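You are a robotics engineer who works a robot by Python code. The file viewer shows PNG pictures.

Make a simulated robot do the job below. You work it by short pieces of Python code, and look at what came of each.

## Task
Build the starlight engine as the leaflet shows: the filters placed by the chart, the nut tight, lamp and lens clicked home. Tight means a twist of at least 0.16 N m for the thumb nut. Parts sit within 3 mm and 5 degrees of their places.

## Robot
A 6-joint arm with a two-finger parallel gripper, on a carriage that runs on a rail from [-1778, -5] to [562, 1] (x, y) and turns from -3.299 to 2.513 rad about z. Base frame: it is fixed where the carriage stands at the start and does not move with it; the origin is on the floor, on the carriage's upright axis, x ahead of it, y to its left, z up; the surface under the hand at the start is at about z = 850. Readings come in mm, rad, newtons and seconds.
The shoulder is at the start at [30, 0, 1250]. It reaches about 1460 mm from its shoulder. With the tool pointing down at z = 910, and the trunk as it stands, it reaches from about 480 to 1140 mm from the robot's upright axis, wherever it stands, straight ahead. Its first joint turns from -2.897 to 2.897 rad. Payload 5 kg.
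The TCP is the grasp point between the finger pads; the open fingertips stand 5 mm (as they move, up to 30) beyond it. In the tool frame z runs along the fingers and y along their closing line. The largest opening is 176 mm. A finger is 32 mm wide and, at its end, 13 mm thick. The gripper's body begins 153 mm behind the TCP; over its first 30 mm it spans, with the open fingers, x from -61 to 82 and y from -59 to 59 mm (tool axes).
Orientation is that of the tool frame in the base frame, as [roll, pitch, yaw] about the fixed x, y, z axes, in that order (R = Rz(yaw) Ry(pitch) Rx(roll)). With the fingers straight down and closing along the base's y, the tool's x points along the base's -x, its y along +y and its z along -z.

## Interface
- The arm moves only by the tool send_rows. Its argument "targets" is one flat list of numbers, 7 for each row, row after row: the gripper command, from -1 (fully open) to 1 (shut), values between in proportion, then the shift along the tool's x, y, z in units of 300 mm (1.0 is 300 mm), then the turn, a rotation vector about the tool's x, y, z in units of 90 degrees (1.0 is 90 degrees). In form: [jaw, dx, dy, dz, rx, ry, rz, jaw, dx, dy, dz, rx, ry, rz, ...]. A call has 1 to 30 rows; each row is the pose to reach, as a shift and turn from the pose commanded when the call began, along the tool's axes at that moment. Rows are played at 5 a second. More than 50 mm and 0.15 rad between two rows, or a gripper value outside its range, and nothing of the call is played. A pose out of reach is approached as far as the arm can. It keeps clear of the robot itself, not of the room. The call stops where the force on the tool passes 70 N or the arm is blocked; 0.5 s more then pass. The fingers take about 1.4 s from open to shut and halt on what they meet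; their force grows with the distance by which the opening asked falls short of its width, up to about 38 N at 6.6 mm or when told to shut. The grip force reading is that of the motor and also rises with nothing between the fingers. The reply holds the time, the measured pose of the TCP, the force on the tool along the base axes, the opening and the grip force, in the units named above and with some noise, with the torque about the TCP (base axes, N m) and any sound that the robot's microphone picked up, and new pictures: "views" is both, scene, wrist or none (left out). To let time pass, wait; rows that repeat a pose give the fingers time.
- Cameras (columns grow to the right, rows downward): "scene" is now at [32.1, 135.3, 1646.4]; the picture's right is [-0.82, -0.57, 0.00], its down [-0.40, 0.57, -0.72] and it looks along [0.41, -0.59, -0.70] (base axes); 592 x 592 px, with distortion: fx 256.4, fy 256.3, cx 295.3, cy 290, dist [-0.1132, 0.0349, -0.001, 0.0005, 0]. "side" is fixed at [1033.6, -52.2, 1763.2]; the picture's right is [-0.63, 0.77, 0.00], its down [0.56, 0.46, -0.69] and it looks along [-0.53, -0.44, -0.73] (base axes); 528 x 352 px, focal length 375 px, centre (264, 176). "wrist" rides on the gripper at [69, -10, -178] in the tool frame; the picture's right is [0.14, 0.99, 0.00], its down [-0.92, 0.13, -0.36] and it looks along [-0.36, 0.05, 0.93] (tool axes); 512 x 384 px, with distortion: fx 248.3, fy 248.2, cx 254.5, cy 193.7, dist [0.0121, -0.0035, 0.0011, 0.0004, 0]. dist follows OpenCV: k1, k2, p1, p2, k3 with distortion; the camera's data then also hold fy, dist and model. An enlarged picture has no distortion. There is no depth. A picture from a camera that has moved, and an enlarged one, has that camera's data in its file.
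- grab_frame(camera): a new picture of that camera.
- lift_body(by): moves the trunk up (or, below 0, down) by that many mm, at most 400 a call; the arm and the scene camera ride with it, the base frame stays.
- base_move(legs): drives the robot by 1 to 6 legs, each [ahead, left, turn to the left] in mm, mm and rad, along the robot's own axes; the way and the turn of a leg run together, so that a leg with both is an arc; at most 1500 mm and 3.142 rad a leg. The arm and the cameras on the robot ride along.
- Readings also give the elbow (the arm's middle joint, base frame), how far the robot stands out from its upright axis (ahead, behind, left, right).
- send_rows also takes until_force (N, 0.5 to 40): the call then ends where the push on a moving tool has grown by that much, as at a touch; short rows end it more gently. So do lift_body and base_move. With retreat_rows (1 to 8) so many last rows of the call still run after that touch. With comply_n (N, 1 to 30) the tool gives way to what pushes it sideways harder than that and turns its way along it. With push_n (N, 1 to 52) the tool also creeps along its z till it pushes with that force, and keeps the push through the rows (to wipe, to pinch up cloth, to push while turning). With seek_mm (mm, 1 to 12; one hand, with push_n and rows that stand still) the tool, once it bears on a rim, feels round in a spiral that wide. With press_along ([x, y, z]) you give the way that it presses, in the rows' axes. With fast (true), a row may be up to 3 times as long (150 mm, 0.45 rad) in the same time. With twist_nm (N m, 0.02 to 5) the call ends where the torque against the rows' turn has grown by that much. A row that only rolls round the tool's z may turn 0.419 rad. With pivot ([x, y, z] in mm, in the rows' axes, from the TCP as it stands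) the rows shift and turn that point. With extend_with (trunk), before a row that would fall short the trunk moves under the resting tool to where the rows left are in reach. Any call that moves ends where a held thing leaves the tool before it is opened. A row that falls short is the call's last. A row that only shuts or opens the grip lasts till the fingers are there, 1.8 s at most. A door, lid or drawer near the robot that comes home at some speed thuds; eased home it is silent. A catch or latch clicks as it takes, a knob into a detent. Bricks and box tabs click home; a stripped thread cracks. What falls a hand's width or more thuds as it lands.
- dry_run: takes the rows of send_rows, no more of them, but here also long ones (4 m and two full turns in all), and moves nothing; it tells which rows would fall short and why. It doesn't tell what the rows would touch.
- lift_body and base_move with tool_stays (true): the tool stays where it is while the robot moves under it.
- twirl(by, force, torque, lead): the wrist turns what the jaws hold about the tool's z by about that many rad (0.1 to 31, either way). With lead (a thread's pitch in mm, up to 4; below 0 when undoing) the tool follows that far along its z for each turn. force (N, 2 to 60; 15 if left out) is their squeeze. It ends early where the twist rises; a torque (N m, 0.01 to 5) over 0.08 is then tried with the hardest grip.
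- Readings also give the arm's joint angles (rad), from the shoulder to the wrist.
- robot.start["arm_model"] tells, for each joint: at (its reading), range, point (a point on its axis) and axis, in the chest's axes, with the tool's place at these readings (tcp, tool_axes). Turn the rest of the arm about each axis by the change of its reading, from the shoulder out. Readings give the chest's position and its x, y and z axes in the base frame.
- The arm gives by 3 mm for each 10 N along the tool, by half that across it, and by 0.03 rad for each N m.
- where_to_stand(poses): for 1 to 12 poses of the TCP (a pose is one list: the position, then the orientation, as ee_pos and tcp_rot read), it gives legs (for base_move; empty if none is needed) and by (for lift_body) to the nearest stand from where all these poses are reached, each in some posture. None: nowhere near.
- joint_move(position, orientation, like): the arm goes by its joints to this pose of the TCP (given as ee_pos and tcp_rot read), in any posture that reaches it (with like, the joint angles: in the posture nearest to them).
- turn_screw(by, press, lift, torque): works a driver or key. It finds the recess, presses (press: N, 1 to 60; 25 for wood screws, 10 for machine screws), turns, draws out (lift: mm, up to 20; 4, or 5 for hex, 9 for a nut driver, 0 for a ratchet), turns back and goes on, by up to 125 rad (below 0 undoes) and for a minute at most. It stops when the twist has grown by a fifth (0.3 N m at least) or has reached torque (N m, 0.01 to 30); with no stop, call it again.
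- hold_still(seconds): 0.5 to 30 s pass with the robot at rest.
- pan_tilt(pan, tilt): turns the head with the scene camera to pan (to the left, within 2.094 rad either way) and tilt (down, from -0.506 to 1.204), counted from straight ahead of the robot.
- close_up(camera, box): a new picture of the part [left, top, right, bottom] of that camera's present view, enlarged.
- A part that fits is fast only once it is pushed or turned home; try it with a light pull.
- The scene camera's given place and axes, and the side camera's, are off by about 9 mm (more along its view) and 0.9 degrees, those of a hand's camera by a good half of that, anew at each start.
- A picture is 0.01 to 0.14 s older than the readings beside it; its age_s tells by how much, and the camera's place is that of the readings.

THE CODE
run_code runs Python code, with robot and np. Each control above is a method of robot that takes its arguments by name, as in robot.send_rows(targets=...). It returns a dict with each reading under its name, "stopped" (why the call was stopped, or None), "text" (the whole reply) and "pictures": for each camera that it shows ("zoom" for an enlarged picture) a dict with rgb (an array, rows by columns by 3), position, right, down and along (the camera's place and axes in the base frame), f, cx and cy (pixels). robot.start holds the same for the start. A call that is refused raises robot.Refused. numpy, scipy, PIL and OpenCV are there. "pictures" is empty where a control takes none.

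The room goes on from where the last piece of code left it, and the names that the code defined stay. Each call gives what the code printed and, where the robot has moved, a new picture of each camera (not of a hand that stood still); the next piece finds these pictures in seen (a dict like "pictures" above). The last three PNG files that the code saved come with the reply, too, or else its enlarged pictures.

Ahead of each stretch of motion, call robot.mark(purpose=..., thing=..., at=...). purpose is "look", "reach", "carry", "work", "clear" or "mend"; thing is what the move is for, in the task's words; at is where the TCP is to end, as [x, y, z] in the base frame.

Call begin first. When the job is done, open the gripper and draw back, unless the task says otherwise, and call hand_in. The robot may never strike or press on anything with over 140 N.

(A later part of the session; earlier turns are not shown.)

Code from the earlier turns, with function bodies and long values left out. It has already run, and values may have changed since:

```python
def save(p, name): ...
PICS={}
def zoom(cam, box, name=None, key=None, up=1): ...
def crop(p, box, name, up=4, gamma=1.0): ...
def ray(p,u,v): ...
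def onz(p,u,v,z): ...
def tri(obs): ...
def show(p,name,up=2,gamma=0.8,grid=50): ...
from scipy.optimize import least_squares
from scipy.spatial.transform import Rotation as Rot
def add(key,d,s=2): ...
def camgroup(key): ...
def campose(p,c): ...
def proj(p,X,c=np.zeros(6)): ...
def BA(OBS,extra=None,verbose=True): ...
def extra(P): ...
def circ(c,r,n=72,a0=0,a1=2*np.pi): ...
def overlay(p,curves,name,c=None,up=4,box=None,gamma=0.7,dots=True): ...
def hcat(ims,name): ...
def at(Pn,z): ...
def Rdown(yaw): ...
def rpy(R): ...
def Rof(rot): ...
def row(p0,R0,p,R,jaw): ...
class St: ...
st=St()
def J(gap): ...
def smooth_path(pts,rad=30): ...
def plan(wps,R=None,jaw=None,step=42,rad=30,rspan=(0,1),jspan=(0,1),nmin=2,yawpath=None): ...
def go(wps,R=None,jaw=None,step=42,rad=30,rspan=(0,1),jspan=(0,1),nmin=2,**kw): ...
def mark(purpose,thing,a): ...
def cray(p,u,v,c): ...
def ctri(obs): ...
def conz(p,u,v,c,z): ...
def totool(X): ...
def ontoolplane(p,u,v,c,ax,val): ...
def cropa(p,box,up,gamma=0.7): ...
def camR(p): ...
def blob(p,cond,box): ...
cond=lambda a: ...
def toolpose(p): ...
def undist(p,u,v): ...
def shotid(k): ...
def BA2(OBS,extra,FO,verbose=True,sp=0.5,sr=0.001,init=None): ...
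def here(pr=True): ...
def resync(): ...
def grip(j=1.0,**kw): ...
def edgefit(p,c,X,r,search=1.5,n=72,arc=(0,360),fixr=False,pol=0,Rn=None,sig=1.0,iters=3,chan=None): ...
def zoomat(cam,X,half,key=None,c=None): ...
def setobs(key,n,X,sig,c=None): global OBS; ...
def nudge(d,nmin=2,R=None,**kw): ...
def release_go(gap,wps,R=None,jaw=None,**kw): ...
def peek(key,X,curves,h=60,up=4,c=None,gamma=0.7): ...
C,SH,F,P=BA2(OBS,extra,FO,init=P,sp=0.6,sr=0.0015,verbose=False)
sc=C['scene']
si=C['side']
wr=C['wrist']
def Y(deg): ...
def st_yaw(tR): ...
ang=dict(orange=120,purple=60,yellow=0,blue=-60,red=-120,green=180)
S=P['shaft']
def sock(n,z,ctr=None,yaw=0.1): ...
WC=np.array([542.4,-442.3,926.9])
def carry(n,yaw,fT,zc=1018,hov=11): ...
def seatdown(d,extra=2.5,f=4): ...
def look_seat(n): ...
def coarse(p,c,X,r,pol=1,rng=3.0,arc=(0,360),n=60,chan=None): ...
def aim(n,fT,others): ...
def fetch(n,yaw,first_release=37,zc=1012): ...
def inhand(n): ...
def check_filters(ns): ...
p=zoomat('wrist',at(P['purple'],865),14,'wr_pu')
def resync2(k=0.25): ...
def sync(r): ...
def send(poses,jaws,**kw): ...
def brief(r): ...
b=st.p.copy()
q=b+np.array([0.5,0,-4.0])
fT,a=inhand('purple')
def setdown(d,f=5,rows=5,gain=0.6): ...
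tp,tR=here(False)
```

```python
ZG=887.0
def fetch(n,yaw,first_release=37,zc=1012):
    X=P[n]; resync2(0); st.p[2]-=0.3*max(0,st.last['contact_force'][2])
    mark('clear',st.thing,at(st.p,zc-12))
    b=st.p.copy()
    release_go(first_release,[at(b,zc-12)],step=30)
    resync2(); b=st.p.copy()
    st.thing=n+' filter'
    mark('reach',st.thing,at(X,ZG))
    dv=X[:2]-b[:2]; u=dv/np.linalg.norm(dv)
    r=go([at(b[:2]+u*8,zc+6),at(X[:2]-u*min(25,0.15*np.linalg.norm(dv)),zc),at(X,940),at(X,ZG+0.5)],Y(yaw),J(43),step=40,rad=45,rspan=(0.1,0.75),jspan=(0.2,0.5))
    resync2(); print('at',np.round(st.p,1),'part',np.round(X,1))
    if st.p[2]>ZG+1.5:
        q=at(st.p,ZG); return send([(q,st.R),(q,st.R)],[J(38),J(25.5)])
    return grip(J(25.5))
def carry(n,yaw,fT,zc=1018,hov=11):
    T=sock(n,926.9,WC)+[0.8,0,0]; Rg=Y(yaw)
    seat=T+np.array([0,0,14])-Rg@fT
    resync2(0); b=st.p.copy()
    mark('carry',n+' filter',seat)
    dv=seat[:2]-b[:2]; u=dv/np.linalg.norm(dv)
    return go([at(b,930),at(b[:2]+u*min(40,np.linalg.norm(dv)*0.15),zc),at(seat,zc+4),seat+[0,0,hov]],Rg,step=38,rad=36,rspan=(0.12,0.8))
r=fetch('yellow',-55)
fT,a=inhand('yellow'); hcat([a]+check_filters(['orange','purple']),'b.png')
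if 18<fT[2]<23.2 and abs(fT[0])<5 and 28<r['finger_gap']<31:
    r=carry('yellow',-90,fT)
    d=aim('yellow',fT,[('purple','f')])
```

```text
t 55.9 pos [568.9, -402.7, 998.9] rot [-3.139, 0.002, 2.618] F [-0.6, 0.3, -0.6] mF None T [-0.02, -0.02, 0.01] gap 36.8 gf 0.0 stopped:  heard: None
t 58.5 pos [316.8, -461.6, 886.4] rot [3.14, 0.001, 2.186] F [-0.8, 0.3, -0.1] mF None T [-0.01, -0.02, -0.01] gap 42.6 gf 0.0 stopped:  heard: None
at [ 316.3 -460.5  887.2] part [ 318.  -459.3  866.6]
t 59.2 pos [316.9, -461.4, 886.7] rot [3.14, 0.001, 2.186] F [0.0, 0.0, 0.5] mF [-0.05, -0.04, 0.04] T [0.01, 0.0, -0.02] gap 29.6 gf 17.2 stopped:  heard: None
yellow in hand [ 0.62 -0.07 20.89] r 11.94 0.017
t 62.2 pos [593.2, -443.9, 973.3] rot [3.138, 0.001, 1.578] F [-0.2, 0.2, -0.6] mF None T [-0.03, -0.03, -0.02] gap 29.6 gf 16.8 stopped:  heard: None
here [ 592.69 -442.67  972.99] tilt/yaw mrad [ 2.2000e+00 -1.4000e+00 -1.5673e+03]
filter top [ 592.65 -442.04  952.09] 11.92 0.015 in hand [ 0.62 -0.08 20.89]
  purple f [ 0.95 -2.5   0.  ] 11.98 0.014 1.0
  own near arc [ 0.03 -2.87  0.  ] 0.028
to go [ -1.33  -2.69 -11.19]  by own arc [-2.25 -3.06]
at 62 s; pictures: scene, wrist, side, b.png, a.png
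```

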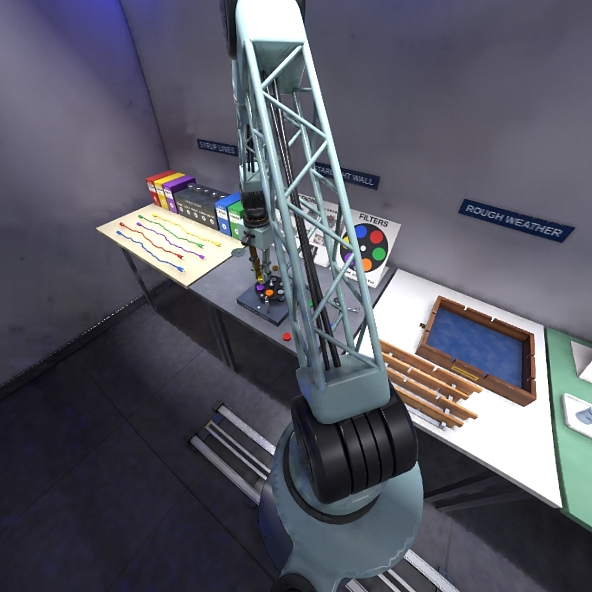

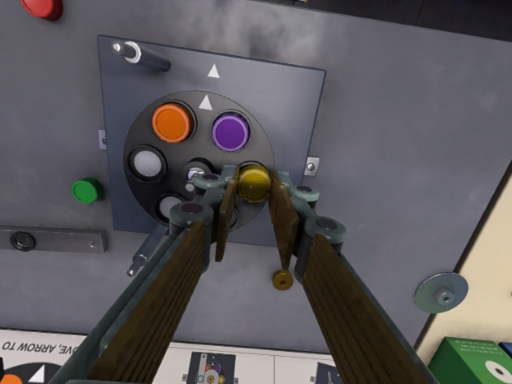

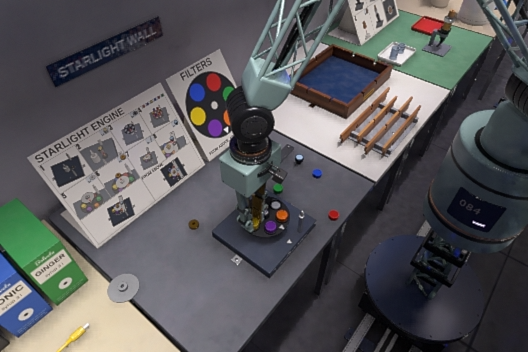

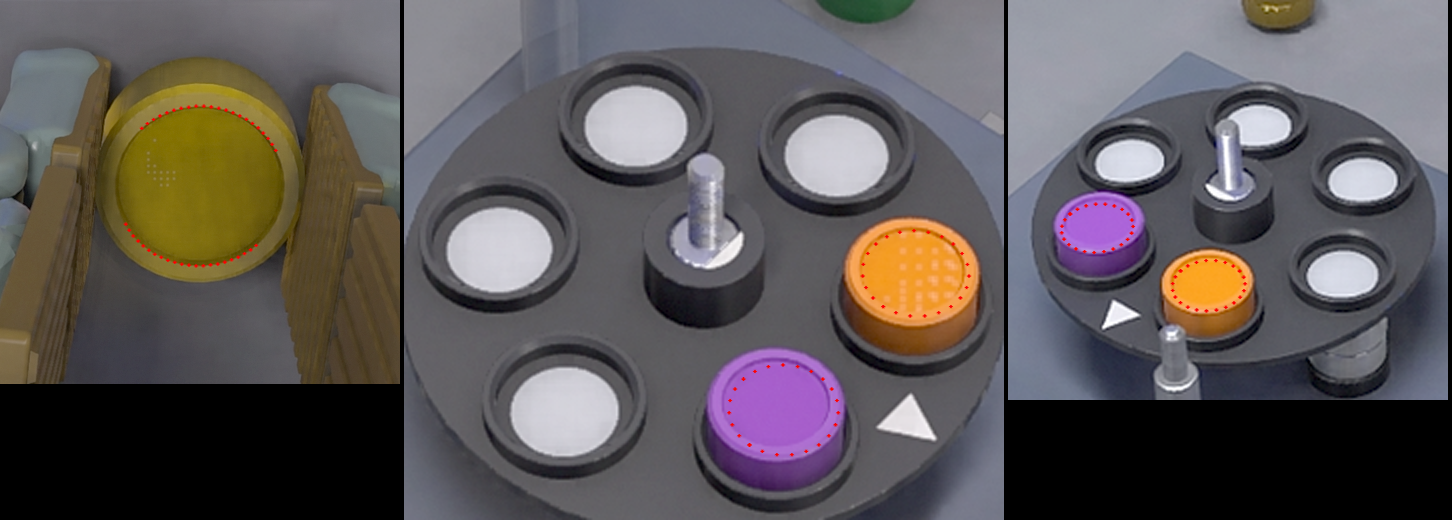

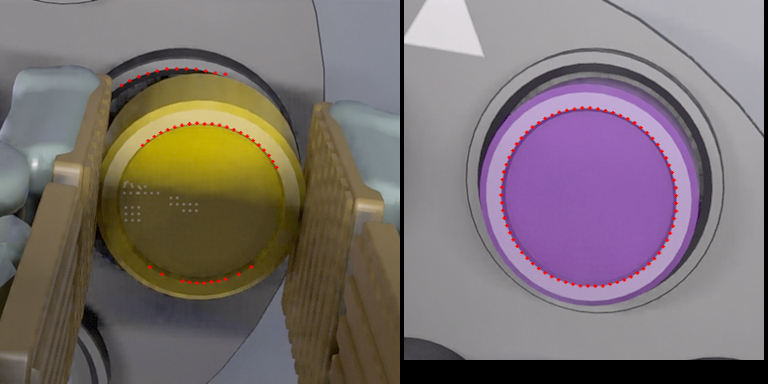

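```python
def aim(n,fT,others,name='a.png'):
    tp,tR=here(); yw=st_yaw(tR); T=sock(n,926.9,WC)
    p=zoomat('wrist',tp+tR@np.array([0,0,28]),24,'wr_aim'); arcs=[(yw-55,yw+55),(yw+125,yw+235)]
    X,_=coarse(p,wr,tp+tR@fT,12,1,1.5,arcs); X,r_,e,E=edgefit(p,wr,X,12.0,search=0.5,pol=1,arc=arcs)
    print('filter top',np.round(X,2),round(r_,2),round(e,3),'in hand',np.round(tR.T@(X-tp),2))
    Xb=X+tR@np.array([0,0,14]); offs=[]; ims=[]
    for m,kind in others:
        z,rr=(930.9,16.85) if kind=='s' else (940.9,12.0)
        q=zoomat('wrist',sock(m,z,WC),22,'wr_aim2')
        W,s_=coarse(q,wr,sock(m,z,WC),rr,1,4); W,r2,e2,E2=edgefit(q,wr,W,rr,search=0.5,pol=1); print(' ',m,kind,np.round(W-sock(m,z,WC),2),round(r2,2),round(e2,3),round(s_,2)); offs.append(W-sock(m,z,WC))
    off=np.mean(offs,0); Tt=T+[off[0],off[1],0]
    W,s_=coarse(p,wr,at(Tt,930.9),16.85,1,1.35,(yw+140,yw+220),n=120)
    W,r2,e2,E2=edgefit(p,wr,W,16.85,search=0.45,pol=1,arc=(yw+138,yw+222),fixr=True,n=120); print('  own near arc',np.round(W-at(T,930.9),2),round(e2,3),round(s_,2))
    hcat([overlay(p,[E,E2],None,wr,1,box=(56,0,456,384),gamma=0.6)],name)
    d=Tt-Xb; d2=W-Xb; print('to go',np.round(d,2),' by own arc',np.round(d2,2)[:2])
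    if np.linalg.norm((d-d2)[:2])<1.3 and e2<0.06: d[:2]=0.3*d[:2]+0.7*d2[:2]
    return d
r=nudge([-1.6,-2.3,-4.5],nmin=2)
d=aim('yellow',fT,[('purple','f')],'b.png')
if np.linalg.norm(d[:2])<1.4:
    r=setdown(d); look_seat('yellow'); tp,tR=here(False); print('bottom z',(tp+tR@(fT+[0,0,14]))[2])
```

```text
t 63.0 pos [590.5, -445.5, 968.2] rot [3.14, 0.0, 1.578] F [-0.3, 0.2, 0.0] mF None T [0.04, 0.04, -0.03] gap 29.6 gf 16.7 stopped:  heard: None
here [ 589.9  -445.15  968.65] tilt/yaw mrad [ 8.0000e-01 -1.6000e+00 -1.5667e+03]
filter top [ 589.85 -444.53  947.76] 11.92 0.015 in hand [ 0.63 -0.08 20.89]
  purple f [ 0.63 -3.17  0.  ] 12.01 0.015 1.0
  own near arc [-0.31 -3.63  0.  ] 0.025 1.0
to go [ 1.16 -0.85 -6.86]  by own arc [ 0.22 -1.31]
t 64.1 pos [592.0, -447.2, 962.4] rot [-3.141, 0.003, 1.576] F [-0.3, 0.7, 4.7] mF [0.16, 0.02, 1.1] T [0.04, 0.08, -0.04] gap 29.6 gf 17.1 stopped:  heard: None
here [ 590.79 -445.11  961.22] tilt/yaw mrad [-4.0000e-01 -0.0000e+00 -1.5665e+03]
si_seat origin 199 111 up 3
sc_seat origin 235 232 up 3
bottom z 926.3262156269672
at 64 s; pictures: scene, wrist, side, b.png, a.png
```

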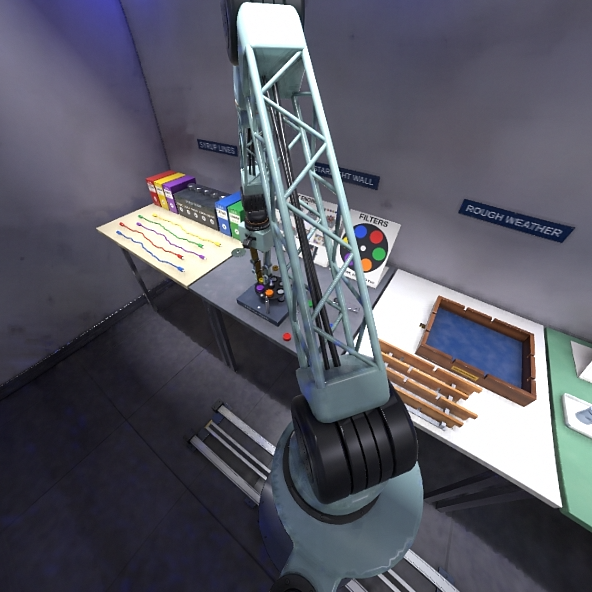

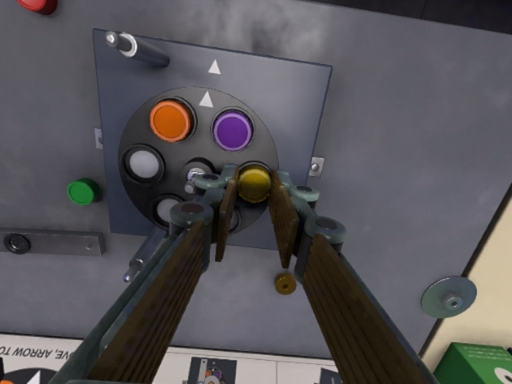

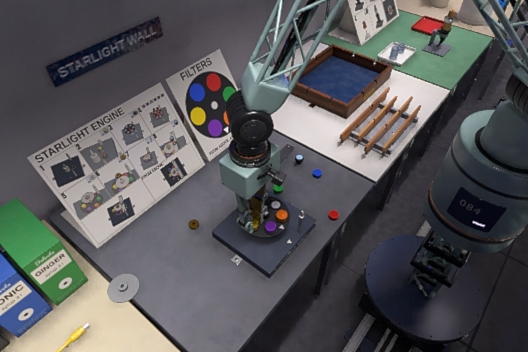

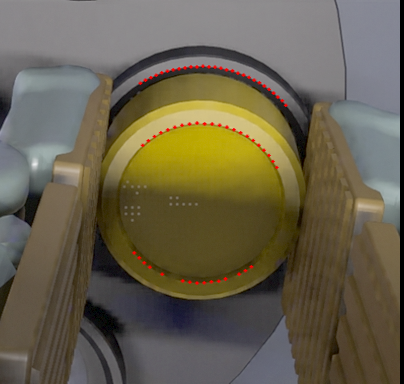

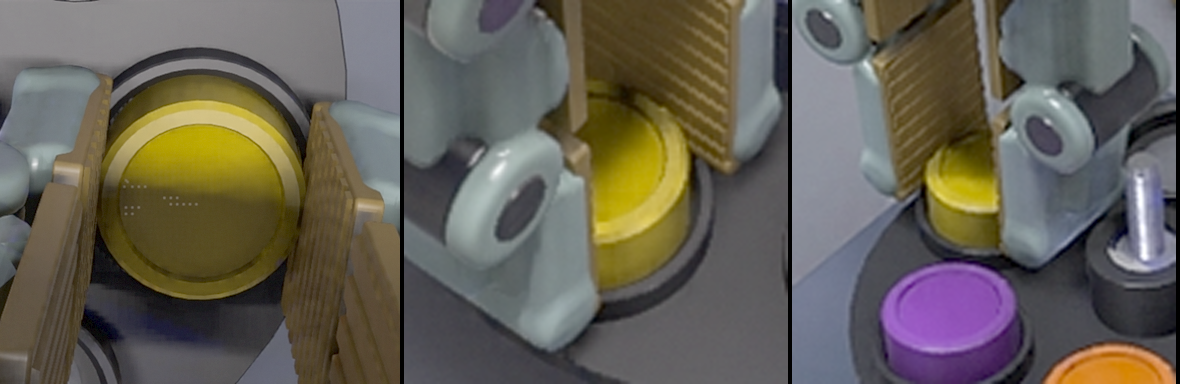

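```python
WY=0.1
def sock(n,z,ctr=None,yaw=None):
    ctr=WC if ctr is None else ctr; a=np.radians(ang[n]+(WY if yaw is None else yaw)); return np.array([ctr[0]+48*np.cos(a),ctr[1]+48*np.sin(a),z])
def wheelpose(filled):
    global WC,WY
    p=zoomat('side',at(S,930),50,'si_wh'); pts=[];ms=[]
    X,s_=coarse(p,si,at(WC,926.7),70,1,2,[(-60,130)],n=120)
    for n in ang:
        if n in filled: X,s_=coarse(p,si,sock(n,940.9),12,1,3); X,r1,e,E=edgefit(p,si,X,12,search=0.7,pol=1,sig=0.6); w=0.4
        else: X,s_=coarse(p,si,sock(n,926.9),12,-1,3); X,r1,e,E=edgefit(p,si,X,12,search=0.8,pol=-1,sig=0.7); w=1
        if abs(r1-12)<0.5 and e<0.2: pts.append((n,X,w))
    s=least_squares(lambda x:np.concatenate([w*(sock(n,0,x[:2],x[2])-X)[:2] for n,X,w in pts]),[WC[0],WC[1],WY],loss='soft_l1',f_scale=0.3)
    print('wheel',np.round(s.x,2),[n for n,_,_ in pts],'res',np.round(np.abs(s.fun).max(),2))
    if len(pts)>=3: WC=np.array([s.x[0],s.x[1],926.9]); WY=s.x[2]
def carry(n,yaw,fT,zc=1018,hov=10):
    T=sock(n,926.9,WC)+[0.0,-0.6,0]; Rg=Y(yaw)
    seat=T+np.array([0,0,14])-Rg@fT
    resync2(0); b=st.p.copy()
    mark('carry',n+' filter',seat)
    dv=seat[:2]-b[:2]; u=dv/np.linalg.norm(dv)
    return go([at(b,930),at(b[:2]+u*min(40,np.linalg.norm(dv)*0.15),zc),at(seat,zc+4),seat+[0,0,hov]],Rg,step=38,rad=36,rspan=(0.12,0.8))
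r=fetch('blue',-25)
wheelpose(['orange','purple','yellow'])
fT,a=inhand('blue'); hcat(check_filters(['orange','purple','yellow']),'b.png')
if 18<fT[2]<23.2 and abs(fT[0])<5 and 28<r['finger_gap']<31:
    r=carry('blue',30,fT)
    d=aim('blue',fT,[('red','s')])
```

```text
t 65.9 pos [590.3, -446.1, 998.5] rot [3.136, 0.004, 1.575] F [-0.2, 0.7, 0.2] mF None T [-0.08, -0.04, 0.02] gap 37.0 gf 0.0 stopped:  heard: None
t 69.5 pos [263.1, -450.3, 887.1] rot [3.139, 0.0, 2.706] F [0.0, -0.3, 0.5] mF None T [-0.02, 0.01, 0.02] gap 41.7 gf 0.0 stopped:  heard: None
at [ 262.9 -448.4  887.5] part [ 263.  -448.6  866.7]
t 70.3 pos [263.4, -450.4, 886.9] rot [3.141, 0.0, 2.706] F [0.5, 0.0, 0.0] mF [-0.12, -0.27, 0.02] T [0.03, 0.01, -0.01] gap 29.9 gf 17.9 stopped:  heard: None
wheel [ 541.85 -443.04   -1.54] ['orange', 'purple', 'yellow', 'blue', 'red', 'green'] res 0.52
blue in hand [ 1.48 -0.1  20.45] r 11.9 0.017
t 73.6 pos [567.0, -486.3, 972.1] rot [-3.139, 0.002, -2.62] F [0.0, 0.4, 0.3] mF None T [-0.03, -0.04, 0.02] gap 29.9 gf 17.2 stopped:  heard: None
here [ 566.75 -485.74  973.05] tilt/yaw mrad [ -4.5  -1.1 523.3]
filter top [ 565.48 -486.63  952.6 ] 11.9 0.041 in hand [ 1.54 -0.04 20.45]
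  red s [1.44 0.9  0.  ] 16.83 0.016 1.0
  own near arc [1.72 0.95 0.  ] 0.017 1.0
to go [  0.65   2.35 -11.7 ]  by own arc [0.94 2.4 ]
at 74 s; pictures: scene, wrist, side, b.png, a.png
```

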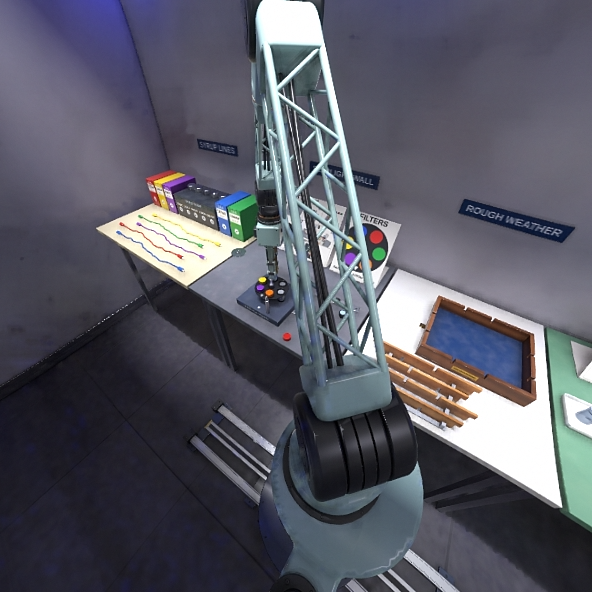

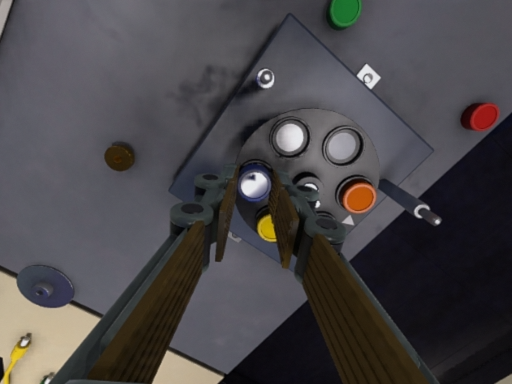

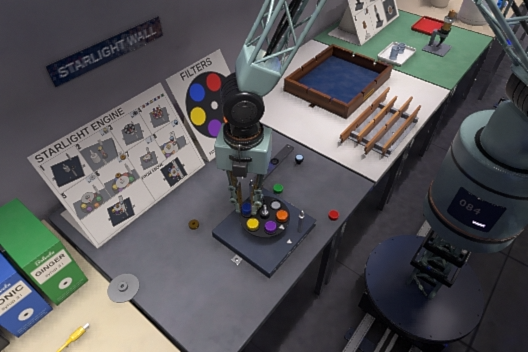

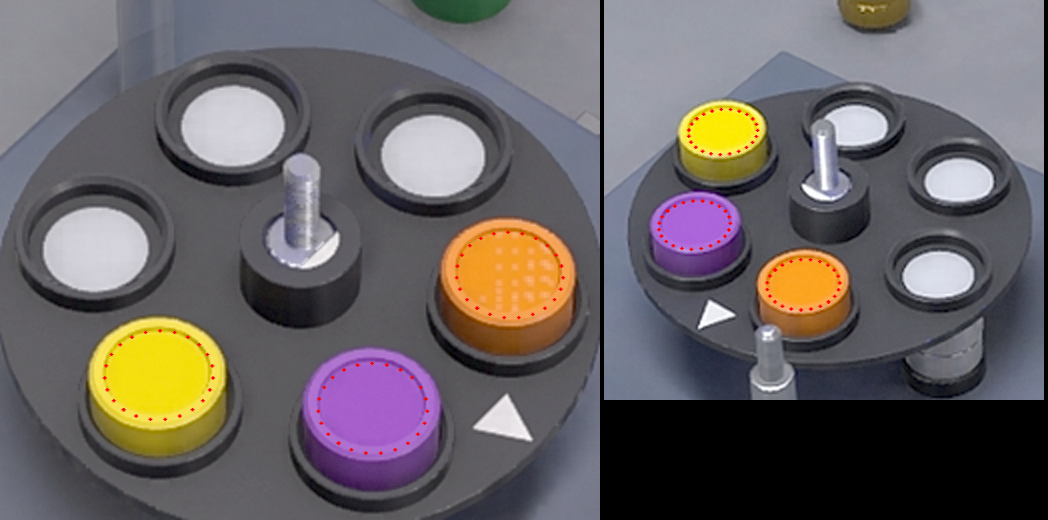

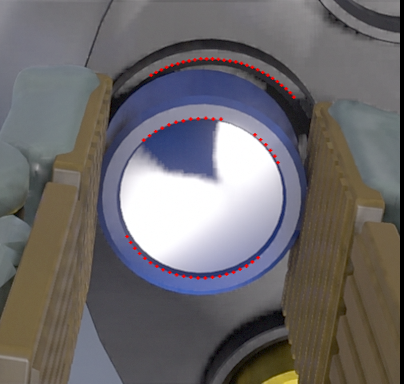

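```python
def finish(n,d,others):
    if np.linalg.norm(d[:2])>1.2:
        nudge([0.85*d[0],0.85*d[1],min(0,d[2]+6.8)],nmin=2)
        d=aim(n,fT,others,'b.png')
    if np.linalg.norm(d[:2])<1.5:
        r=setdown(d); look_seat(n); tp,tR=here(False); print('bottom z',(tp+tR@(fT+[0,0,14]))[2])
    return d
d=finish('blue',d,[('red','s')])
```

```text
t 74.4 pos [568.0, -485.0, 965.5] rot [-3.139, 0.001, -2.62] F [0.7, -0.3, -0.5] mF None T [-0.01, 0.01, -0.03] gap 29.9 gf 17.9 stopped:  heard: None
here [ 565.42 -482.64  967.6 ] tilt/yaw mrad [ -2.1   0.7 519.1]
filter top [ 564.1  -483.48  947.15] 11.89 0.037 in hand [ 1.54 -0.04 20.45]
  red s [-0.78  2.08  0.  ] 16.89 0.018 1.0
  own near arc [-0.44  2.05  0.  ] 0.015 1.0
to go [-0.15  0.36 -6.25]  by own arc [0.19 0.33]
t 75.5 pos [567.9, -484.2, 962.5] rot [-3.141, -0.001, -2.62] F [0.5, -0.6, 5.5] mF [-0.16, 0.03, 2.07] T [0.08, 0.02, 0.0] gap 29.9 gf 17.2 stopped:  heard: None
here [ 567.36 -483.8   963.43] tilt/yaw mrad [-1.80e+00  4.00e-01  5.19e+02]
si_seat origin 199 112 up 3
sc_seat origin 234 232 up 3
bottom z 928.9775524702854
at 76 s; pictures: scene, wrist, side, b.png, a.png
```

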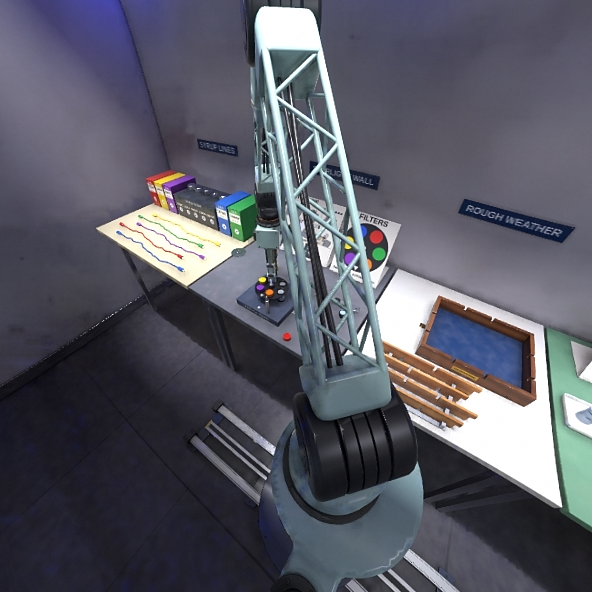

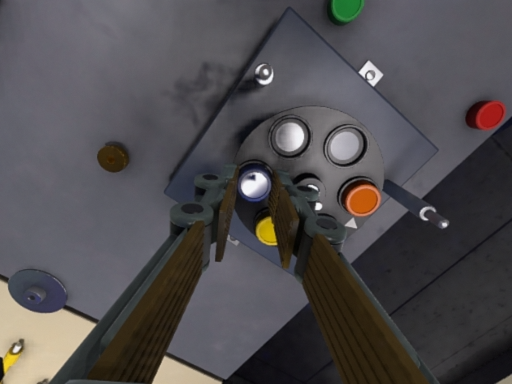

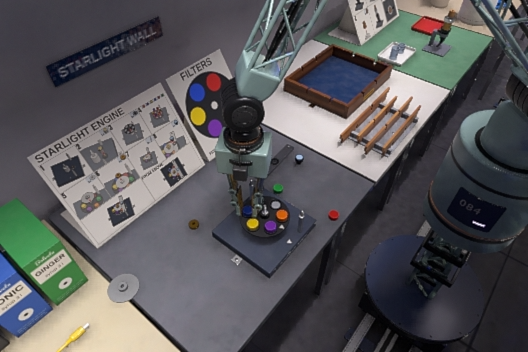

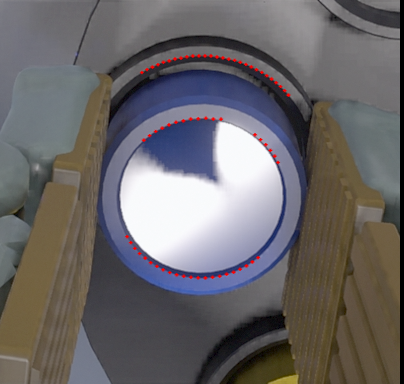

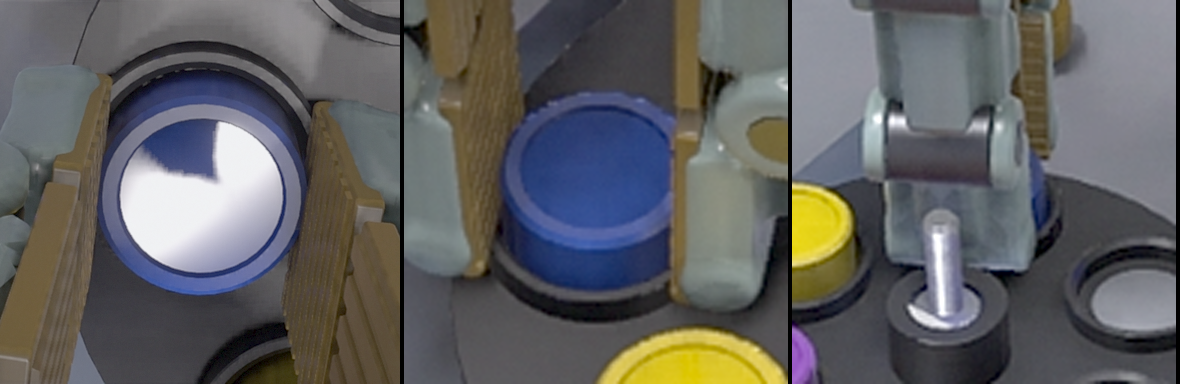

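```python
r=fetch('red',0)
wheelpose(['orange','purple','yellow','blue'])
fT,a=inhand('red'); hcat(check_filters(['orange','purple','yellow','blue']),'b.png')
if 18<fT[2]<23.2 and abs(fT[0])<5 and 28<r['finger_gap']<31:
    r=carry('red',-30,fT)
    d=aim('red',fT,[('green','s')])
```

```text
t 77.3 pos [568.3, -484.5, 999.3] rot [-3.138, 0.0, -2.62] F [0.9, -0.5, -0.3] mF None T [0.08, 0.03, 0.04] gap 36.9 gf 0.1 stopped:  heard: None
t 79.9 pos [373.5, -316.6, 887.0] rot [3.141, 0.002, -3.137] F [0.0, -0.1, -0.1] mF None T [-0.03, 0.02, 0.01] gap 42.4 gf 0.1 stopped:  heard: None
at [ 373.1 -316.   887.7] part [ 373.7 -316.6  866.7]
t 80.4 pos [373.6, -316.5, 886.8] rot [3.141, 0.002, -3.135] F [0.1, 0.2, 0.8] mF [0.48, 0.1, 0.38] T [-0.01, 0.0, -0.01] gap 29.7 gf 12.1 stopped:  heard: None
wheel [ 541.89 -443.05   -1.7 ] ['orange', 'purple', 'yellow', 'blue', 'red', 'green'] res 0.59
red in hand [ 0.42 -0.1  20.84] r 11.9 0.025
t 83.2 pos [518.3, -486.3, 969.9] rot [-3.137, 0.001, 2.62] F [-0.7, -1.0, -0.4] mF None T [0.01, -0.01, -0.02] gap 29.7 gf 18.3 stopped:  heard: None
here [ 518.17 -485.71  970.76] tilt/yaw mrad [  -6.1    1.4 -524. ]
filter top [ 517.7  -485.73  949.92] 11.87 0.017 in hand [ 0.4  -0.13 20.84]
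  green s [ 1.88 -0.44  0.  ] 16.79 0.016 1.0
  own near arc [ 2.17 -0.5   0.  ] 0.014 1.0
to go [ 0.88  1.48 -9.02]  by own arc [1.17 1.41]
at 83 s; pictures: scene, wrist, side, b.png, a.png
```

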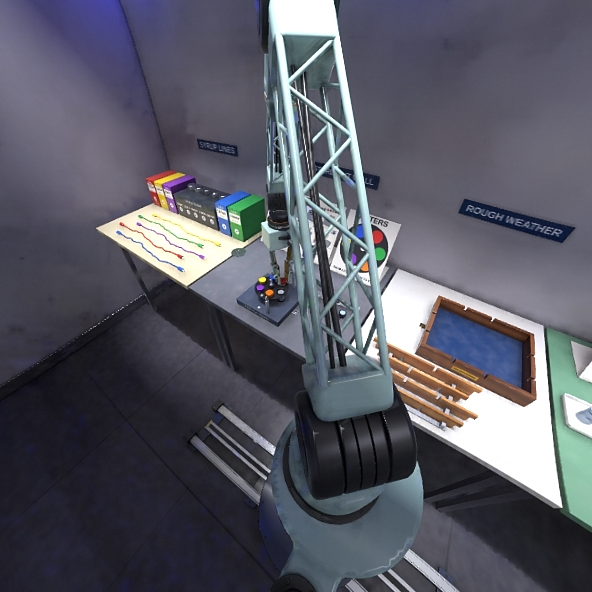

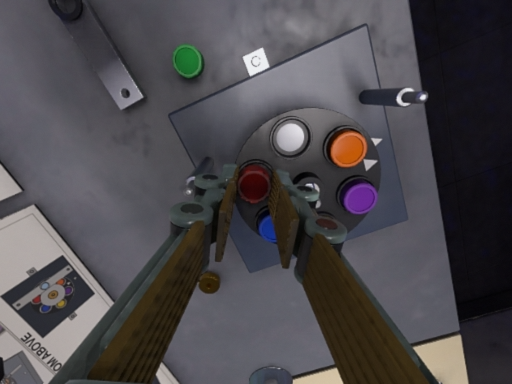

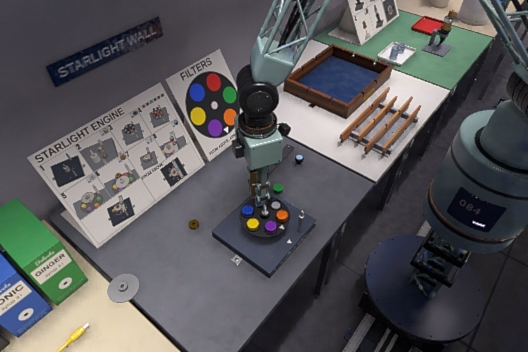

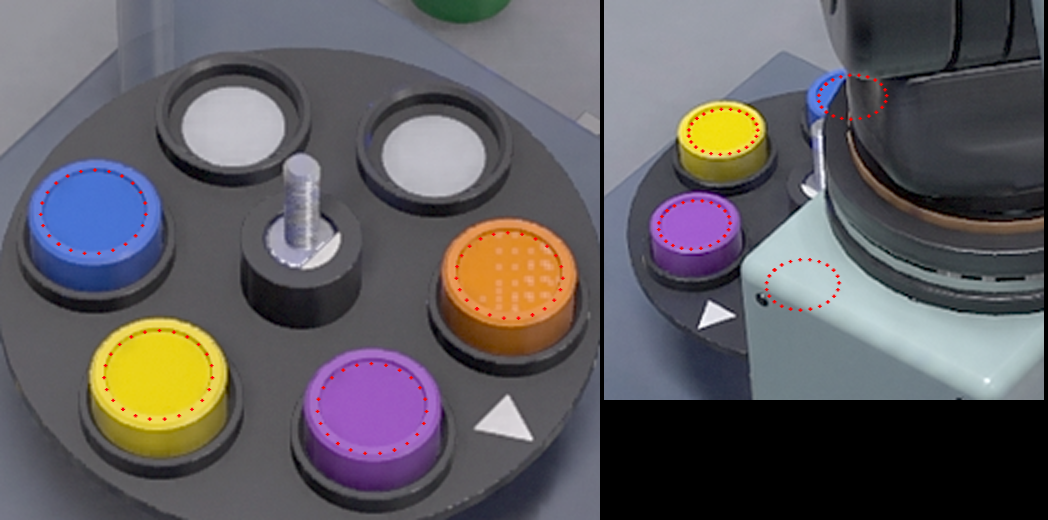

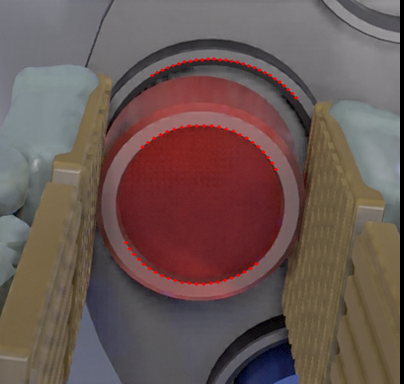

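```python
d=finish('red',d*np.array([0.85,0.85,1]),[('green','s')])
```

```text
t 83.8 pos [518.6, -484.1, 968.0] rot [-3.137, -0.001, 2.622] F [0.2, 0.5, 0.1] mF None T [0.03, 0.02, -0.05] gap 29.7 gf 17.8 stopped:  heard: None
here [ 518.51 -485.1   969.43] tilt/yaw mrad [  -5.9    3.2 -522.3]
filter top [ 517.99 -485.1   948.59] 11.86 0.023 in hand [ 0.41 -0.13 20.84]
  green s [ 2.06 -1.13  0.  ] 16.88 0.015 1.0
  own near arc [ 2.38 -1.35  0.  ] 0.012 1.0
to go [ 0.8   0.14 -7.69]  by own arc [ 1.12 -0.07]
t 85.0 pos [518.3, -484.9, 963.7] rot [-3.139, -0.001, 2.622] F [0.7, 0.7, 4.3] mF [0.08, 0.02, 2.05] T [0.04, 0.01, 0.05] gap 29.7 gf 17.8 stopped:  heard: None
here [ 517.61 -483.69  964.5 ] tilt/yaw mrad [  -2.8    1.8 -521.8]
si_seat origin 200 112 up 3
sc_seat origin 233 232 up 3
bottom z 929.6587509777555
at 85 s; pictures: scene, wrist, side, b.png, a.png
```

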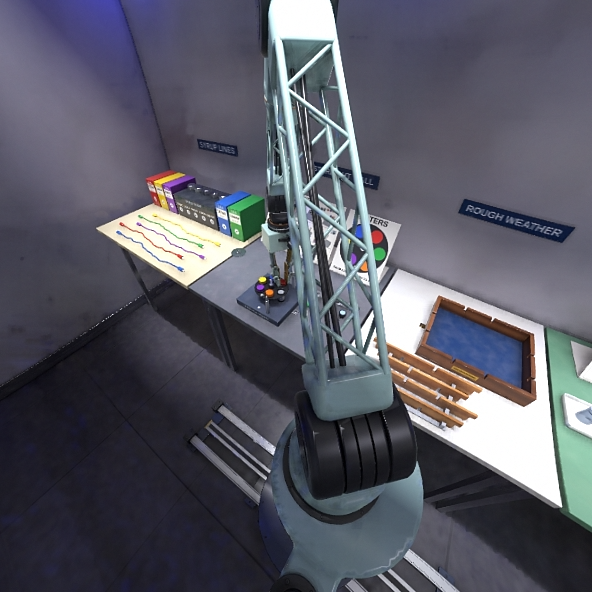

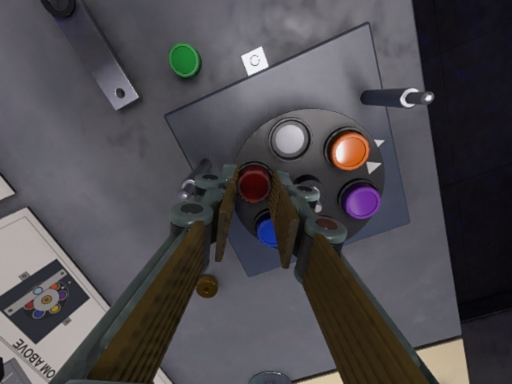

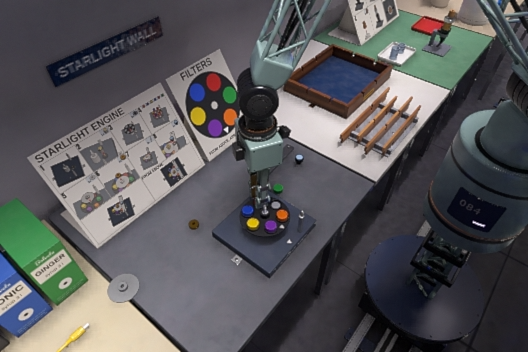

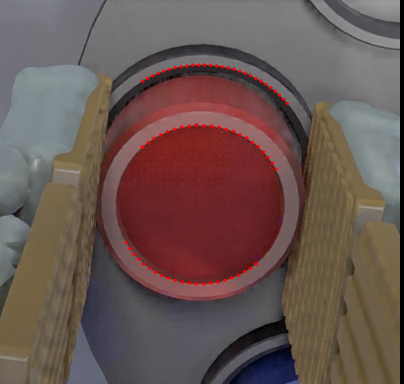

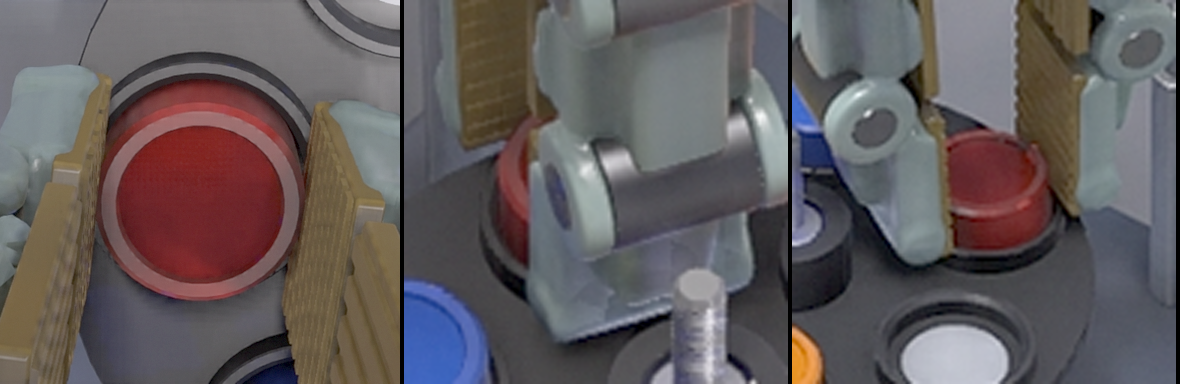

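```python
p=zoomat('scene',sock('red',935),20,'sc_seat'); q=zoomat('wrist',sock('red',941),24,'wr_aim'); tp,tR=here(False)
X,s_=coarse(p,sc,sock('red',940.9),12,1,3,[(180,360),(0,180)]); X,r1,e,E=edgefit(p,sc,X,12,search=0.6,pol=1,sig=0.6,fixr=True)
W,s_=coarse(p,sc,sock('green',926.9),12,-1,3); W,r2,e2,E2=edgefit(p,sc,W,12,search=0.6,pol=-1,sig=0.6)
print(np.round(X-sock('red',940.9),2),e,np.round(W-sock('green',926.9),2),e2)
dd=(X-sock('red',940.9))-(W-sock('green',926.9)); o,dv=cray(p,*proj(p,X,sc)[0],sc); dz=np.dot(dd[:2],dv[:2])/np.dot(dv[:2],dv[:2])*(-dv[2]); print('height excess',dz)
if dz<1.8:
    r=fetch('green',-30)
    wheelpose(['orange','purple','yellow','blue','red'])
    fT,a=inhand('green'); hcat([a]+check_filters(['orange','purple','yellow','blue','red'])[:1],'b.png')
    if 18<fT[2]<23.2 and abs(fT[0])<5 and 28<r['finger_gap']<31:
        WC=WC+np.array([1.0,0.5,0])
        r=carry('green',-90,fT)
        WC=WC-np.array([1.0,0.5,0])
        d=aim('green',fT,[('orange','f')])
```

```text
[ 0.88 -0.99  0.  ] 0.17862695553865138 [-0.02  0.14  0.  ] 0.13142209849354897
height excess 1.2809307779085293
t 87.0 pos [518.6, -485.6, 997.7] rot [-3.136, 0.001, 2.62] F [0.1, -1.6, -0.8] mF None T [0.06, 0.05, 0.0] gap 36.6 gf 0.1 stopped:  heard: None
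t 88.9 pos [395.0, -508.0, 886.1] rot [3.14, -0.005, 2.622] F [0.2, -0.1, -0.6] mF None T [0.04, 0.02, -0.03] gap 43.2 gf 0.1 stopped:  heard: None
at [ 394.3 -506.8  886.9] part [ 395.5 -507.2  866.7]
t 89.7 pos [395.0, -507.9, 886.1] rot [3.14, -0.005, 2.622] F [0.4, 0.7, 0.8] mF [-0.1, -0.19, 0.02] T [-0.03, 0.03, -0.03] gap 30.1 gf 18.6 stopped:  heard: None
wheel [ 541.35 -443.25   -1.71] ['orange', 'purple', 'yellow', 'blue', 'red', 'green'] res 0.64
green in hand [-2.11 -0.1  20.55] r 11.89 0.014
t 93.0 pos [495.5, -441.3, 971.1] rot [-3.139, -0.001, 1.575] F [0.9, 0.2, -1.2] mF None T [0.02, -0.01, 0.03] gap 30.1 gf 17.7 stopped:  heard: None
here [ 495.34 -440.55  972.97] tilt/yaw mrad [   -1.7     1.9 -1567.9]
filter top [ 495.2  -442.66  952.42] 11.91 0.019 in hand [-2.11 -0.1  20.55]
  orange f [ 1.38 -1.12  0.  ] 12.04 0.014 1.0
  own near arc [ 1.47 -1.27  0.  ] 0.014 1.0
to go [ -0.42  -0.29 -11.52]  by own arc [-0.33 -0.44]
at 93 s; pictures: scene, wrist, side, b.png, a.png
```

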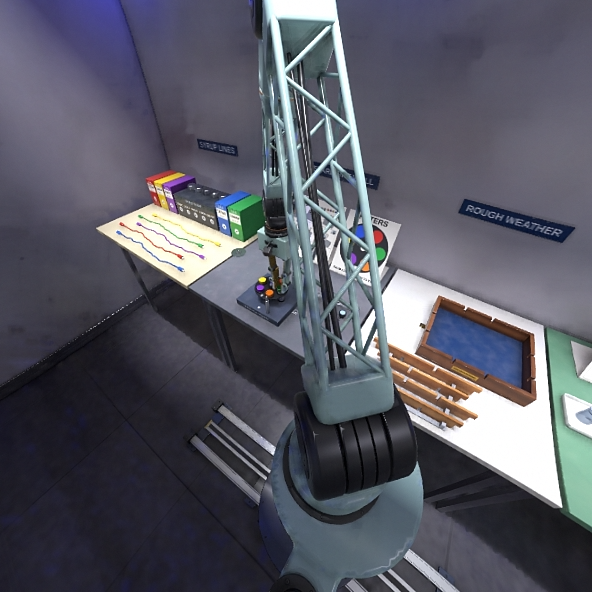

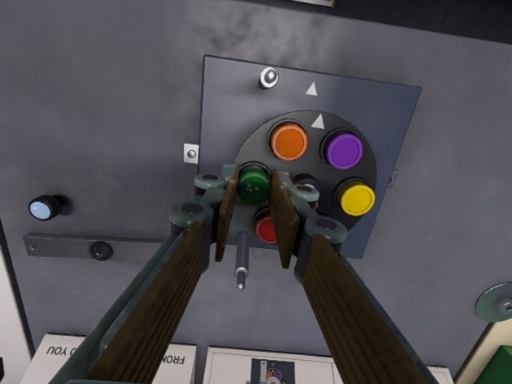

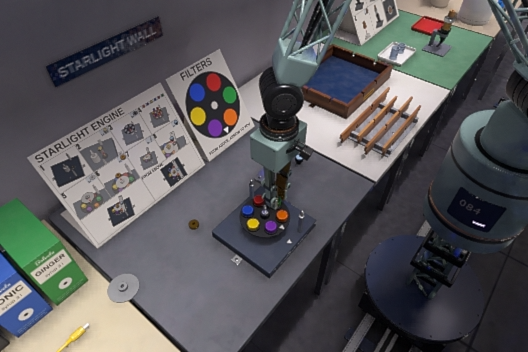

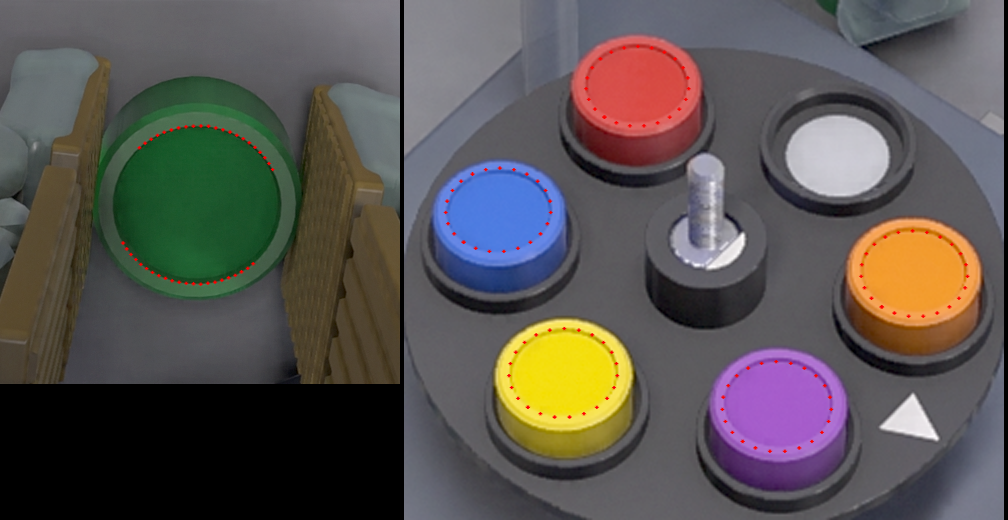

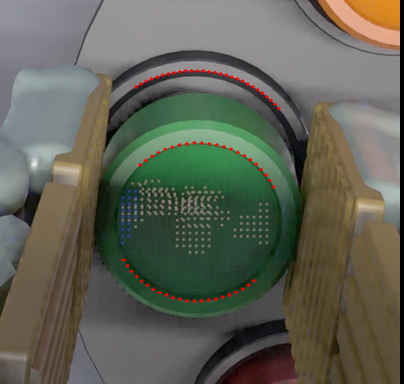

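```python
r=setdown([-0.3,-0.9,-11.5],rows=6); look_seat('green'); tp,tR=here(False); print('bottom z',(tp+tR@(fT+[0,0,14]))[2])
def pt_by_ring(n,z,rr,pol,rng=4):
    q=zoomat('wrist',sock(n,z),22,'wr_tmp'); W,s_=coarse(q,wr,sock(n,z),rr,pol,rng); W,r2,e2,E2=edgefit(q,wr,W,rr,search=0.5,pol=pol); return W,r2,e2
for n in ['orange','purple','yellow']:
    W,r2,e2=pt_by_ring(n,941.2,12,1); print(n,np.round(W-sock(n,941.2,S,0.17),2),round(r2,2))
ims=[]
for n in ['postA','postB']:
    zoomat('wrist',at(P[n],965),15,'wr_gr_'+n); ims.append(peek('wr_gr_'+n,P[n],[circ(P[n],1.5,12)],50,4))
hcat(ims,'b.png')
for n in ['postA','postB']: print(n,proj(PICS['wr_gr_'+n],P[n],wr))
```

```text
t 94.3 pos [495.5, -440.3, 961.8] rot [-3.141, -0.001, 1.577] F [-0.6, -0.6, 4.5] mF [-0.23, -0.06, 1.27] T [-0.02, -0.07, 0.01] gap 30.1 gf 18.3 stopped:  heard: None
here [ 494.18 -439.36  962.48] tilt/yaw mrad [-1.5000e+00 -3.0000e-01 -1.5655e+03]
si_seat origin 199 111 up 3
sc_seat origin 233 231 up 3
bottom z 927.9307628648367
orange [-0.04  0.66  0.  ] 11.99
purple [ 0.07 -0.5   0.  ] 12.19
yellow [ 0.23 -1.72  0.  ] 12.32
wr_gr_postA origin 204 169 up 4
wr_gr_postB origin 209 138 up 4
postA [[254.31665235 219.85975075]]
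postB [[259.88074254 188.12195622]]
at 94 s; pictures: scene, wrist, side, a.png, b.png
```

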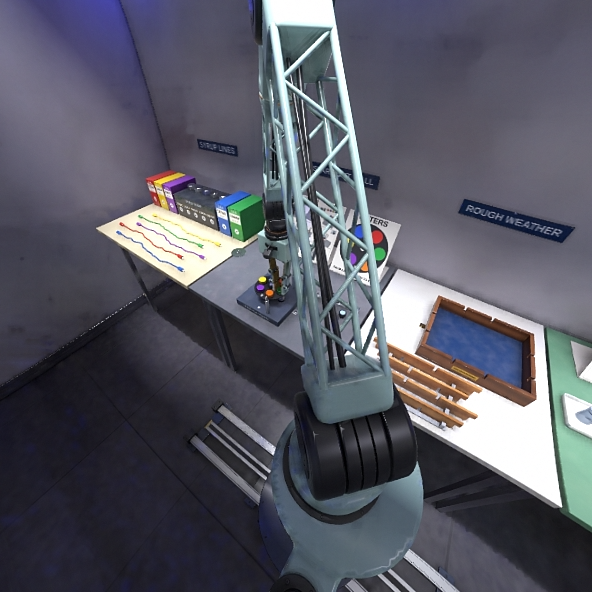

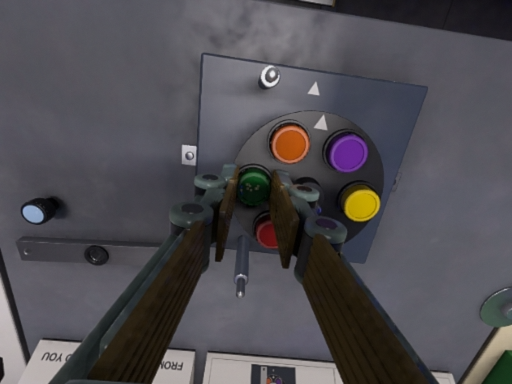

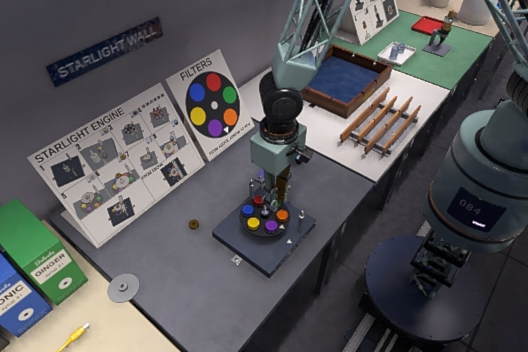

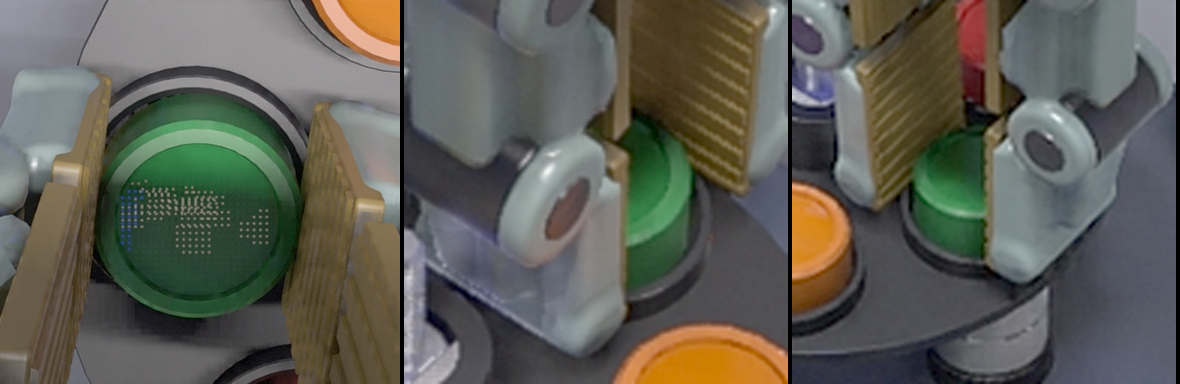

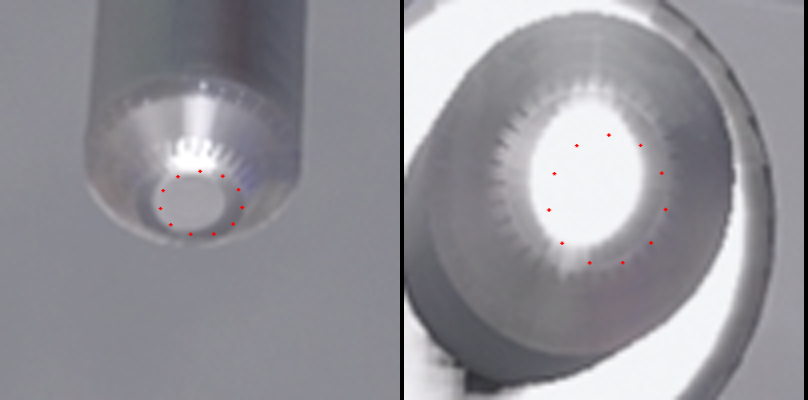

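```python
def tops(ns):
    p=zoomat('side',at(S,935),50,'si_wh'); p2=zoomat('scene',at(S,935),50,'sc_wh'); out={}
    for n in ns:
        X1,s1=coarse(p,si,sock(n,941.2),12,1,4.5); X1,r1,e1,E=edgefit(p,si,X1,12,search=0.6,pol=1,sig=0.6,fixr=True)
        X2,s2=coarse(p2,sc,sock(n,941.2),12,1,4.5); X2,r2,e2,E=edgefit(p2,sc,X2,12,search=0.6,pol=1,sig=0.6,fixr=True)
        X,er=ctri([(p,*proj(p,X1,si)[0],si),(p2,*proj(p2,X2,sc)[0],sc)]); out[n]=X
        print(n,np.round(X-sock(n,941.2,S,0.17),1),er,round(s1,2),round(s2,2))
    return out
o=tops(['orange','purple','yellow','blue'])
hcat(check_filters(['orange','purple','yellow','blue']),'a.png')
```

```text
orange [0.3 0.5 1.5] [0.05, 0.05] 0.61 0.35
purple [-0.5 -0.4  3.6] [0.08, 0.08] 0.57 0.26
yellow [-1.3 -0.7  4.4] [0.04, 0.04] 0.67 0.36
blue [-2.1 -1.1  3.4] [1.21, 1.21] 0.52 0.08
at 94 s; pictures: a.png
```

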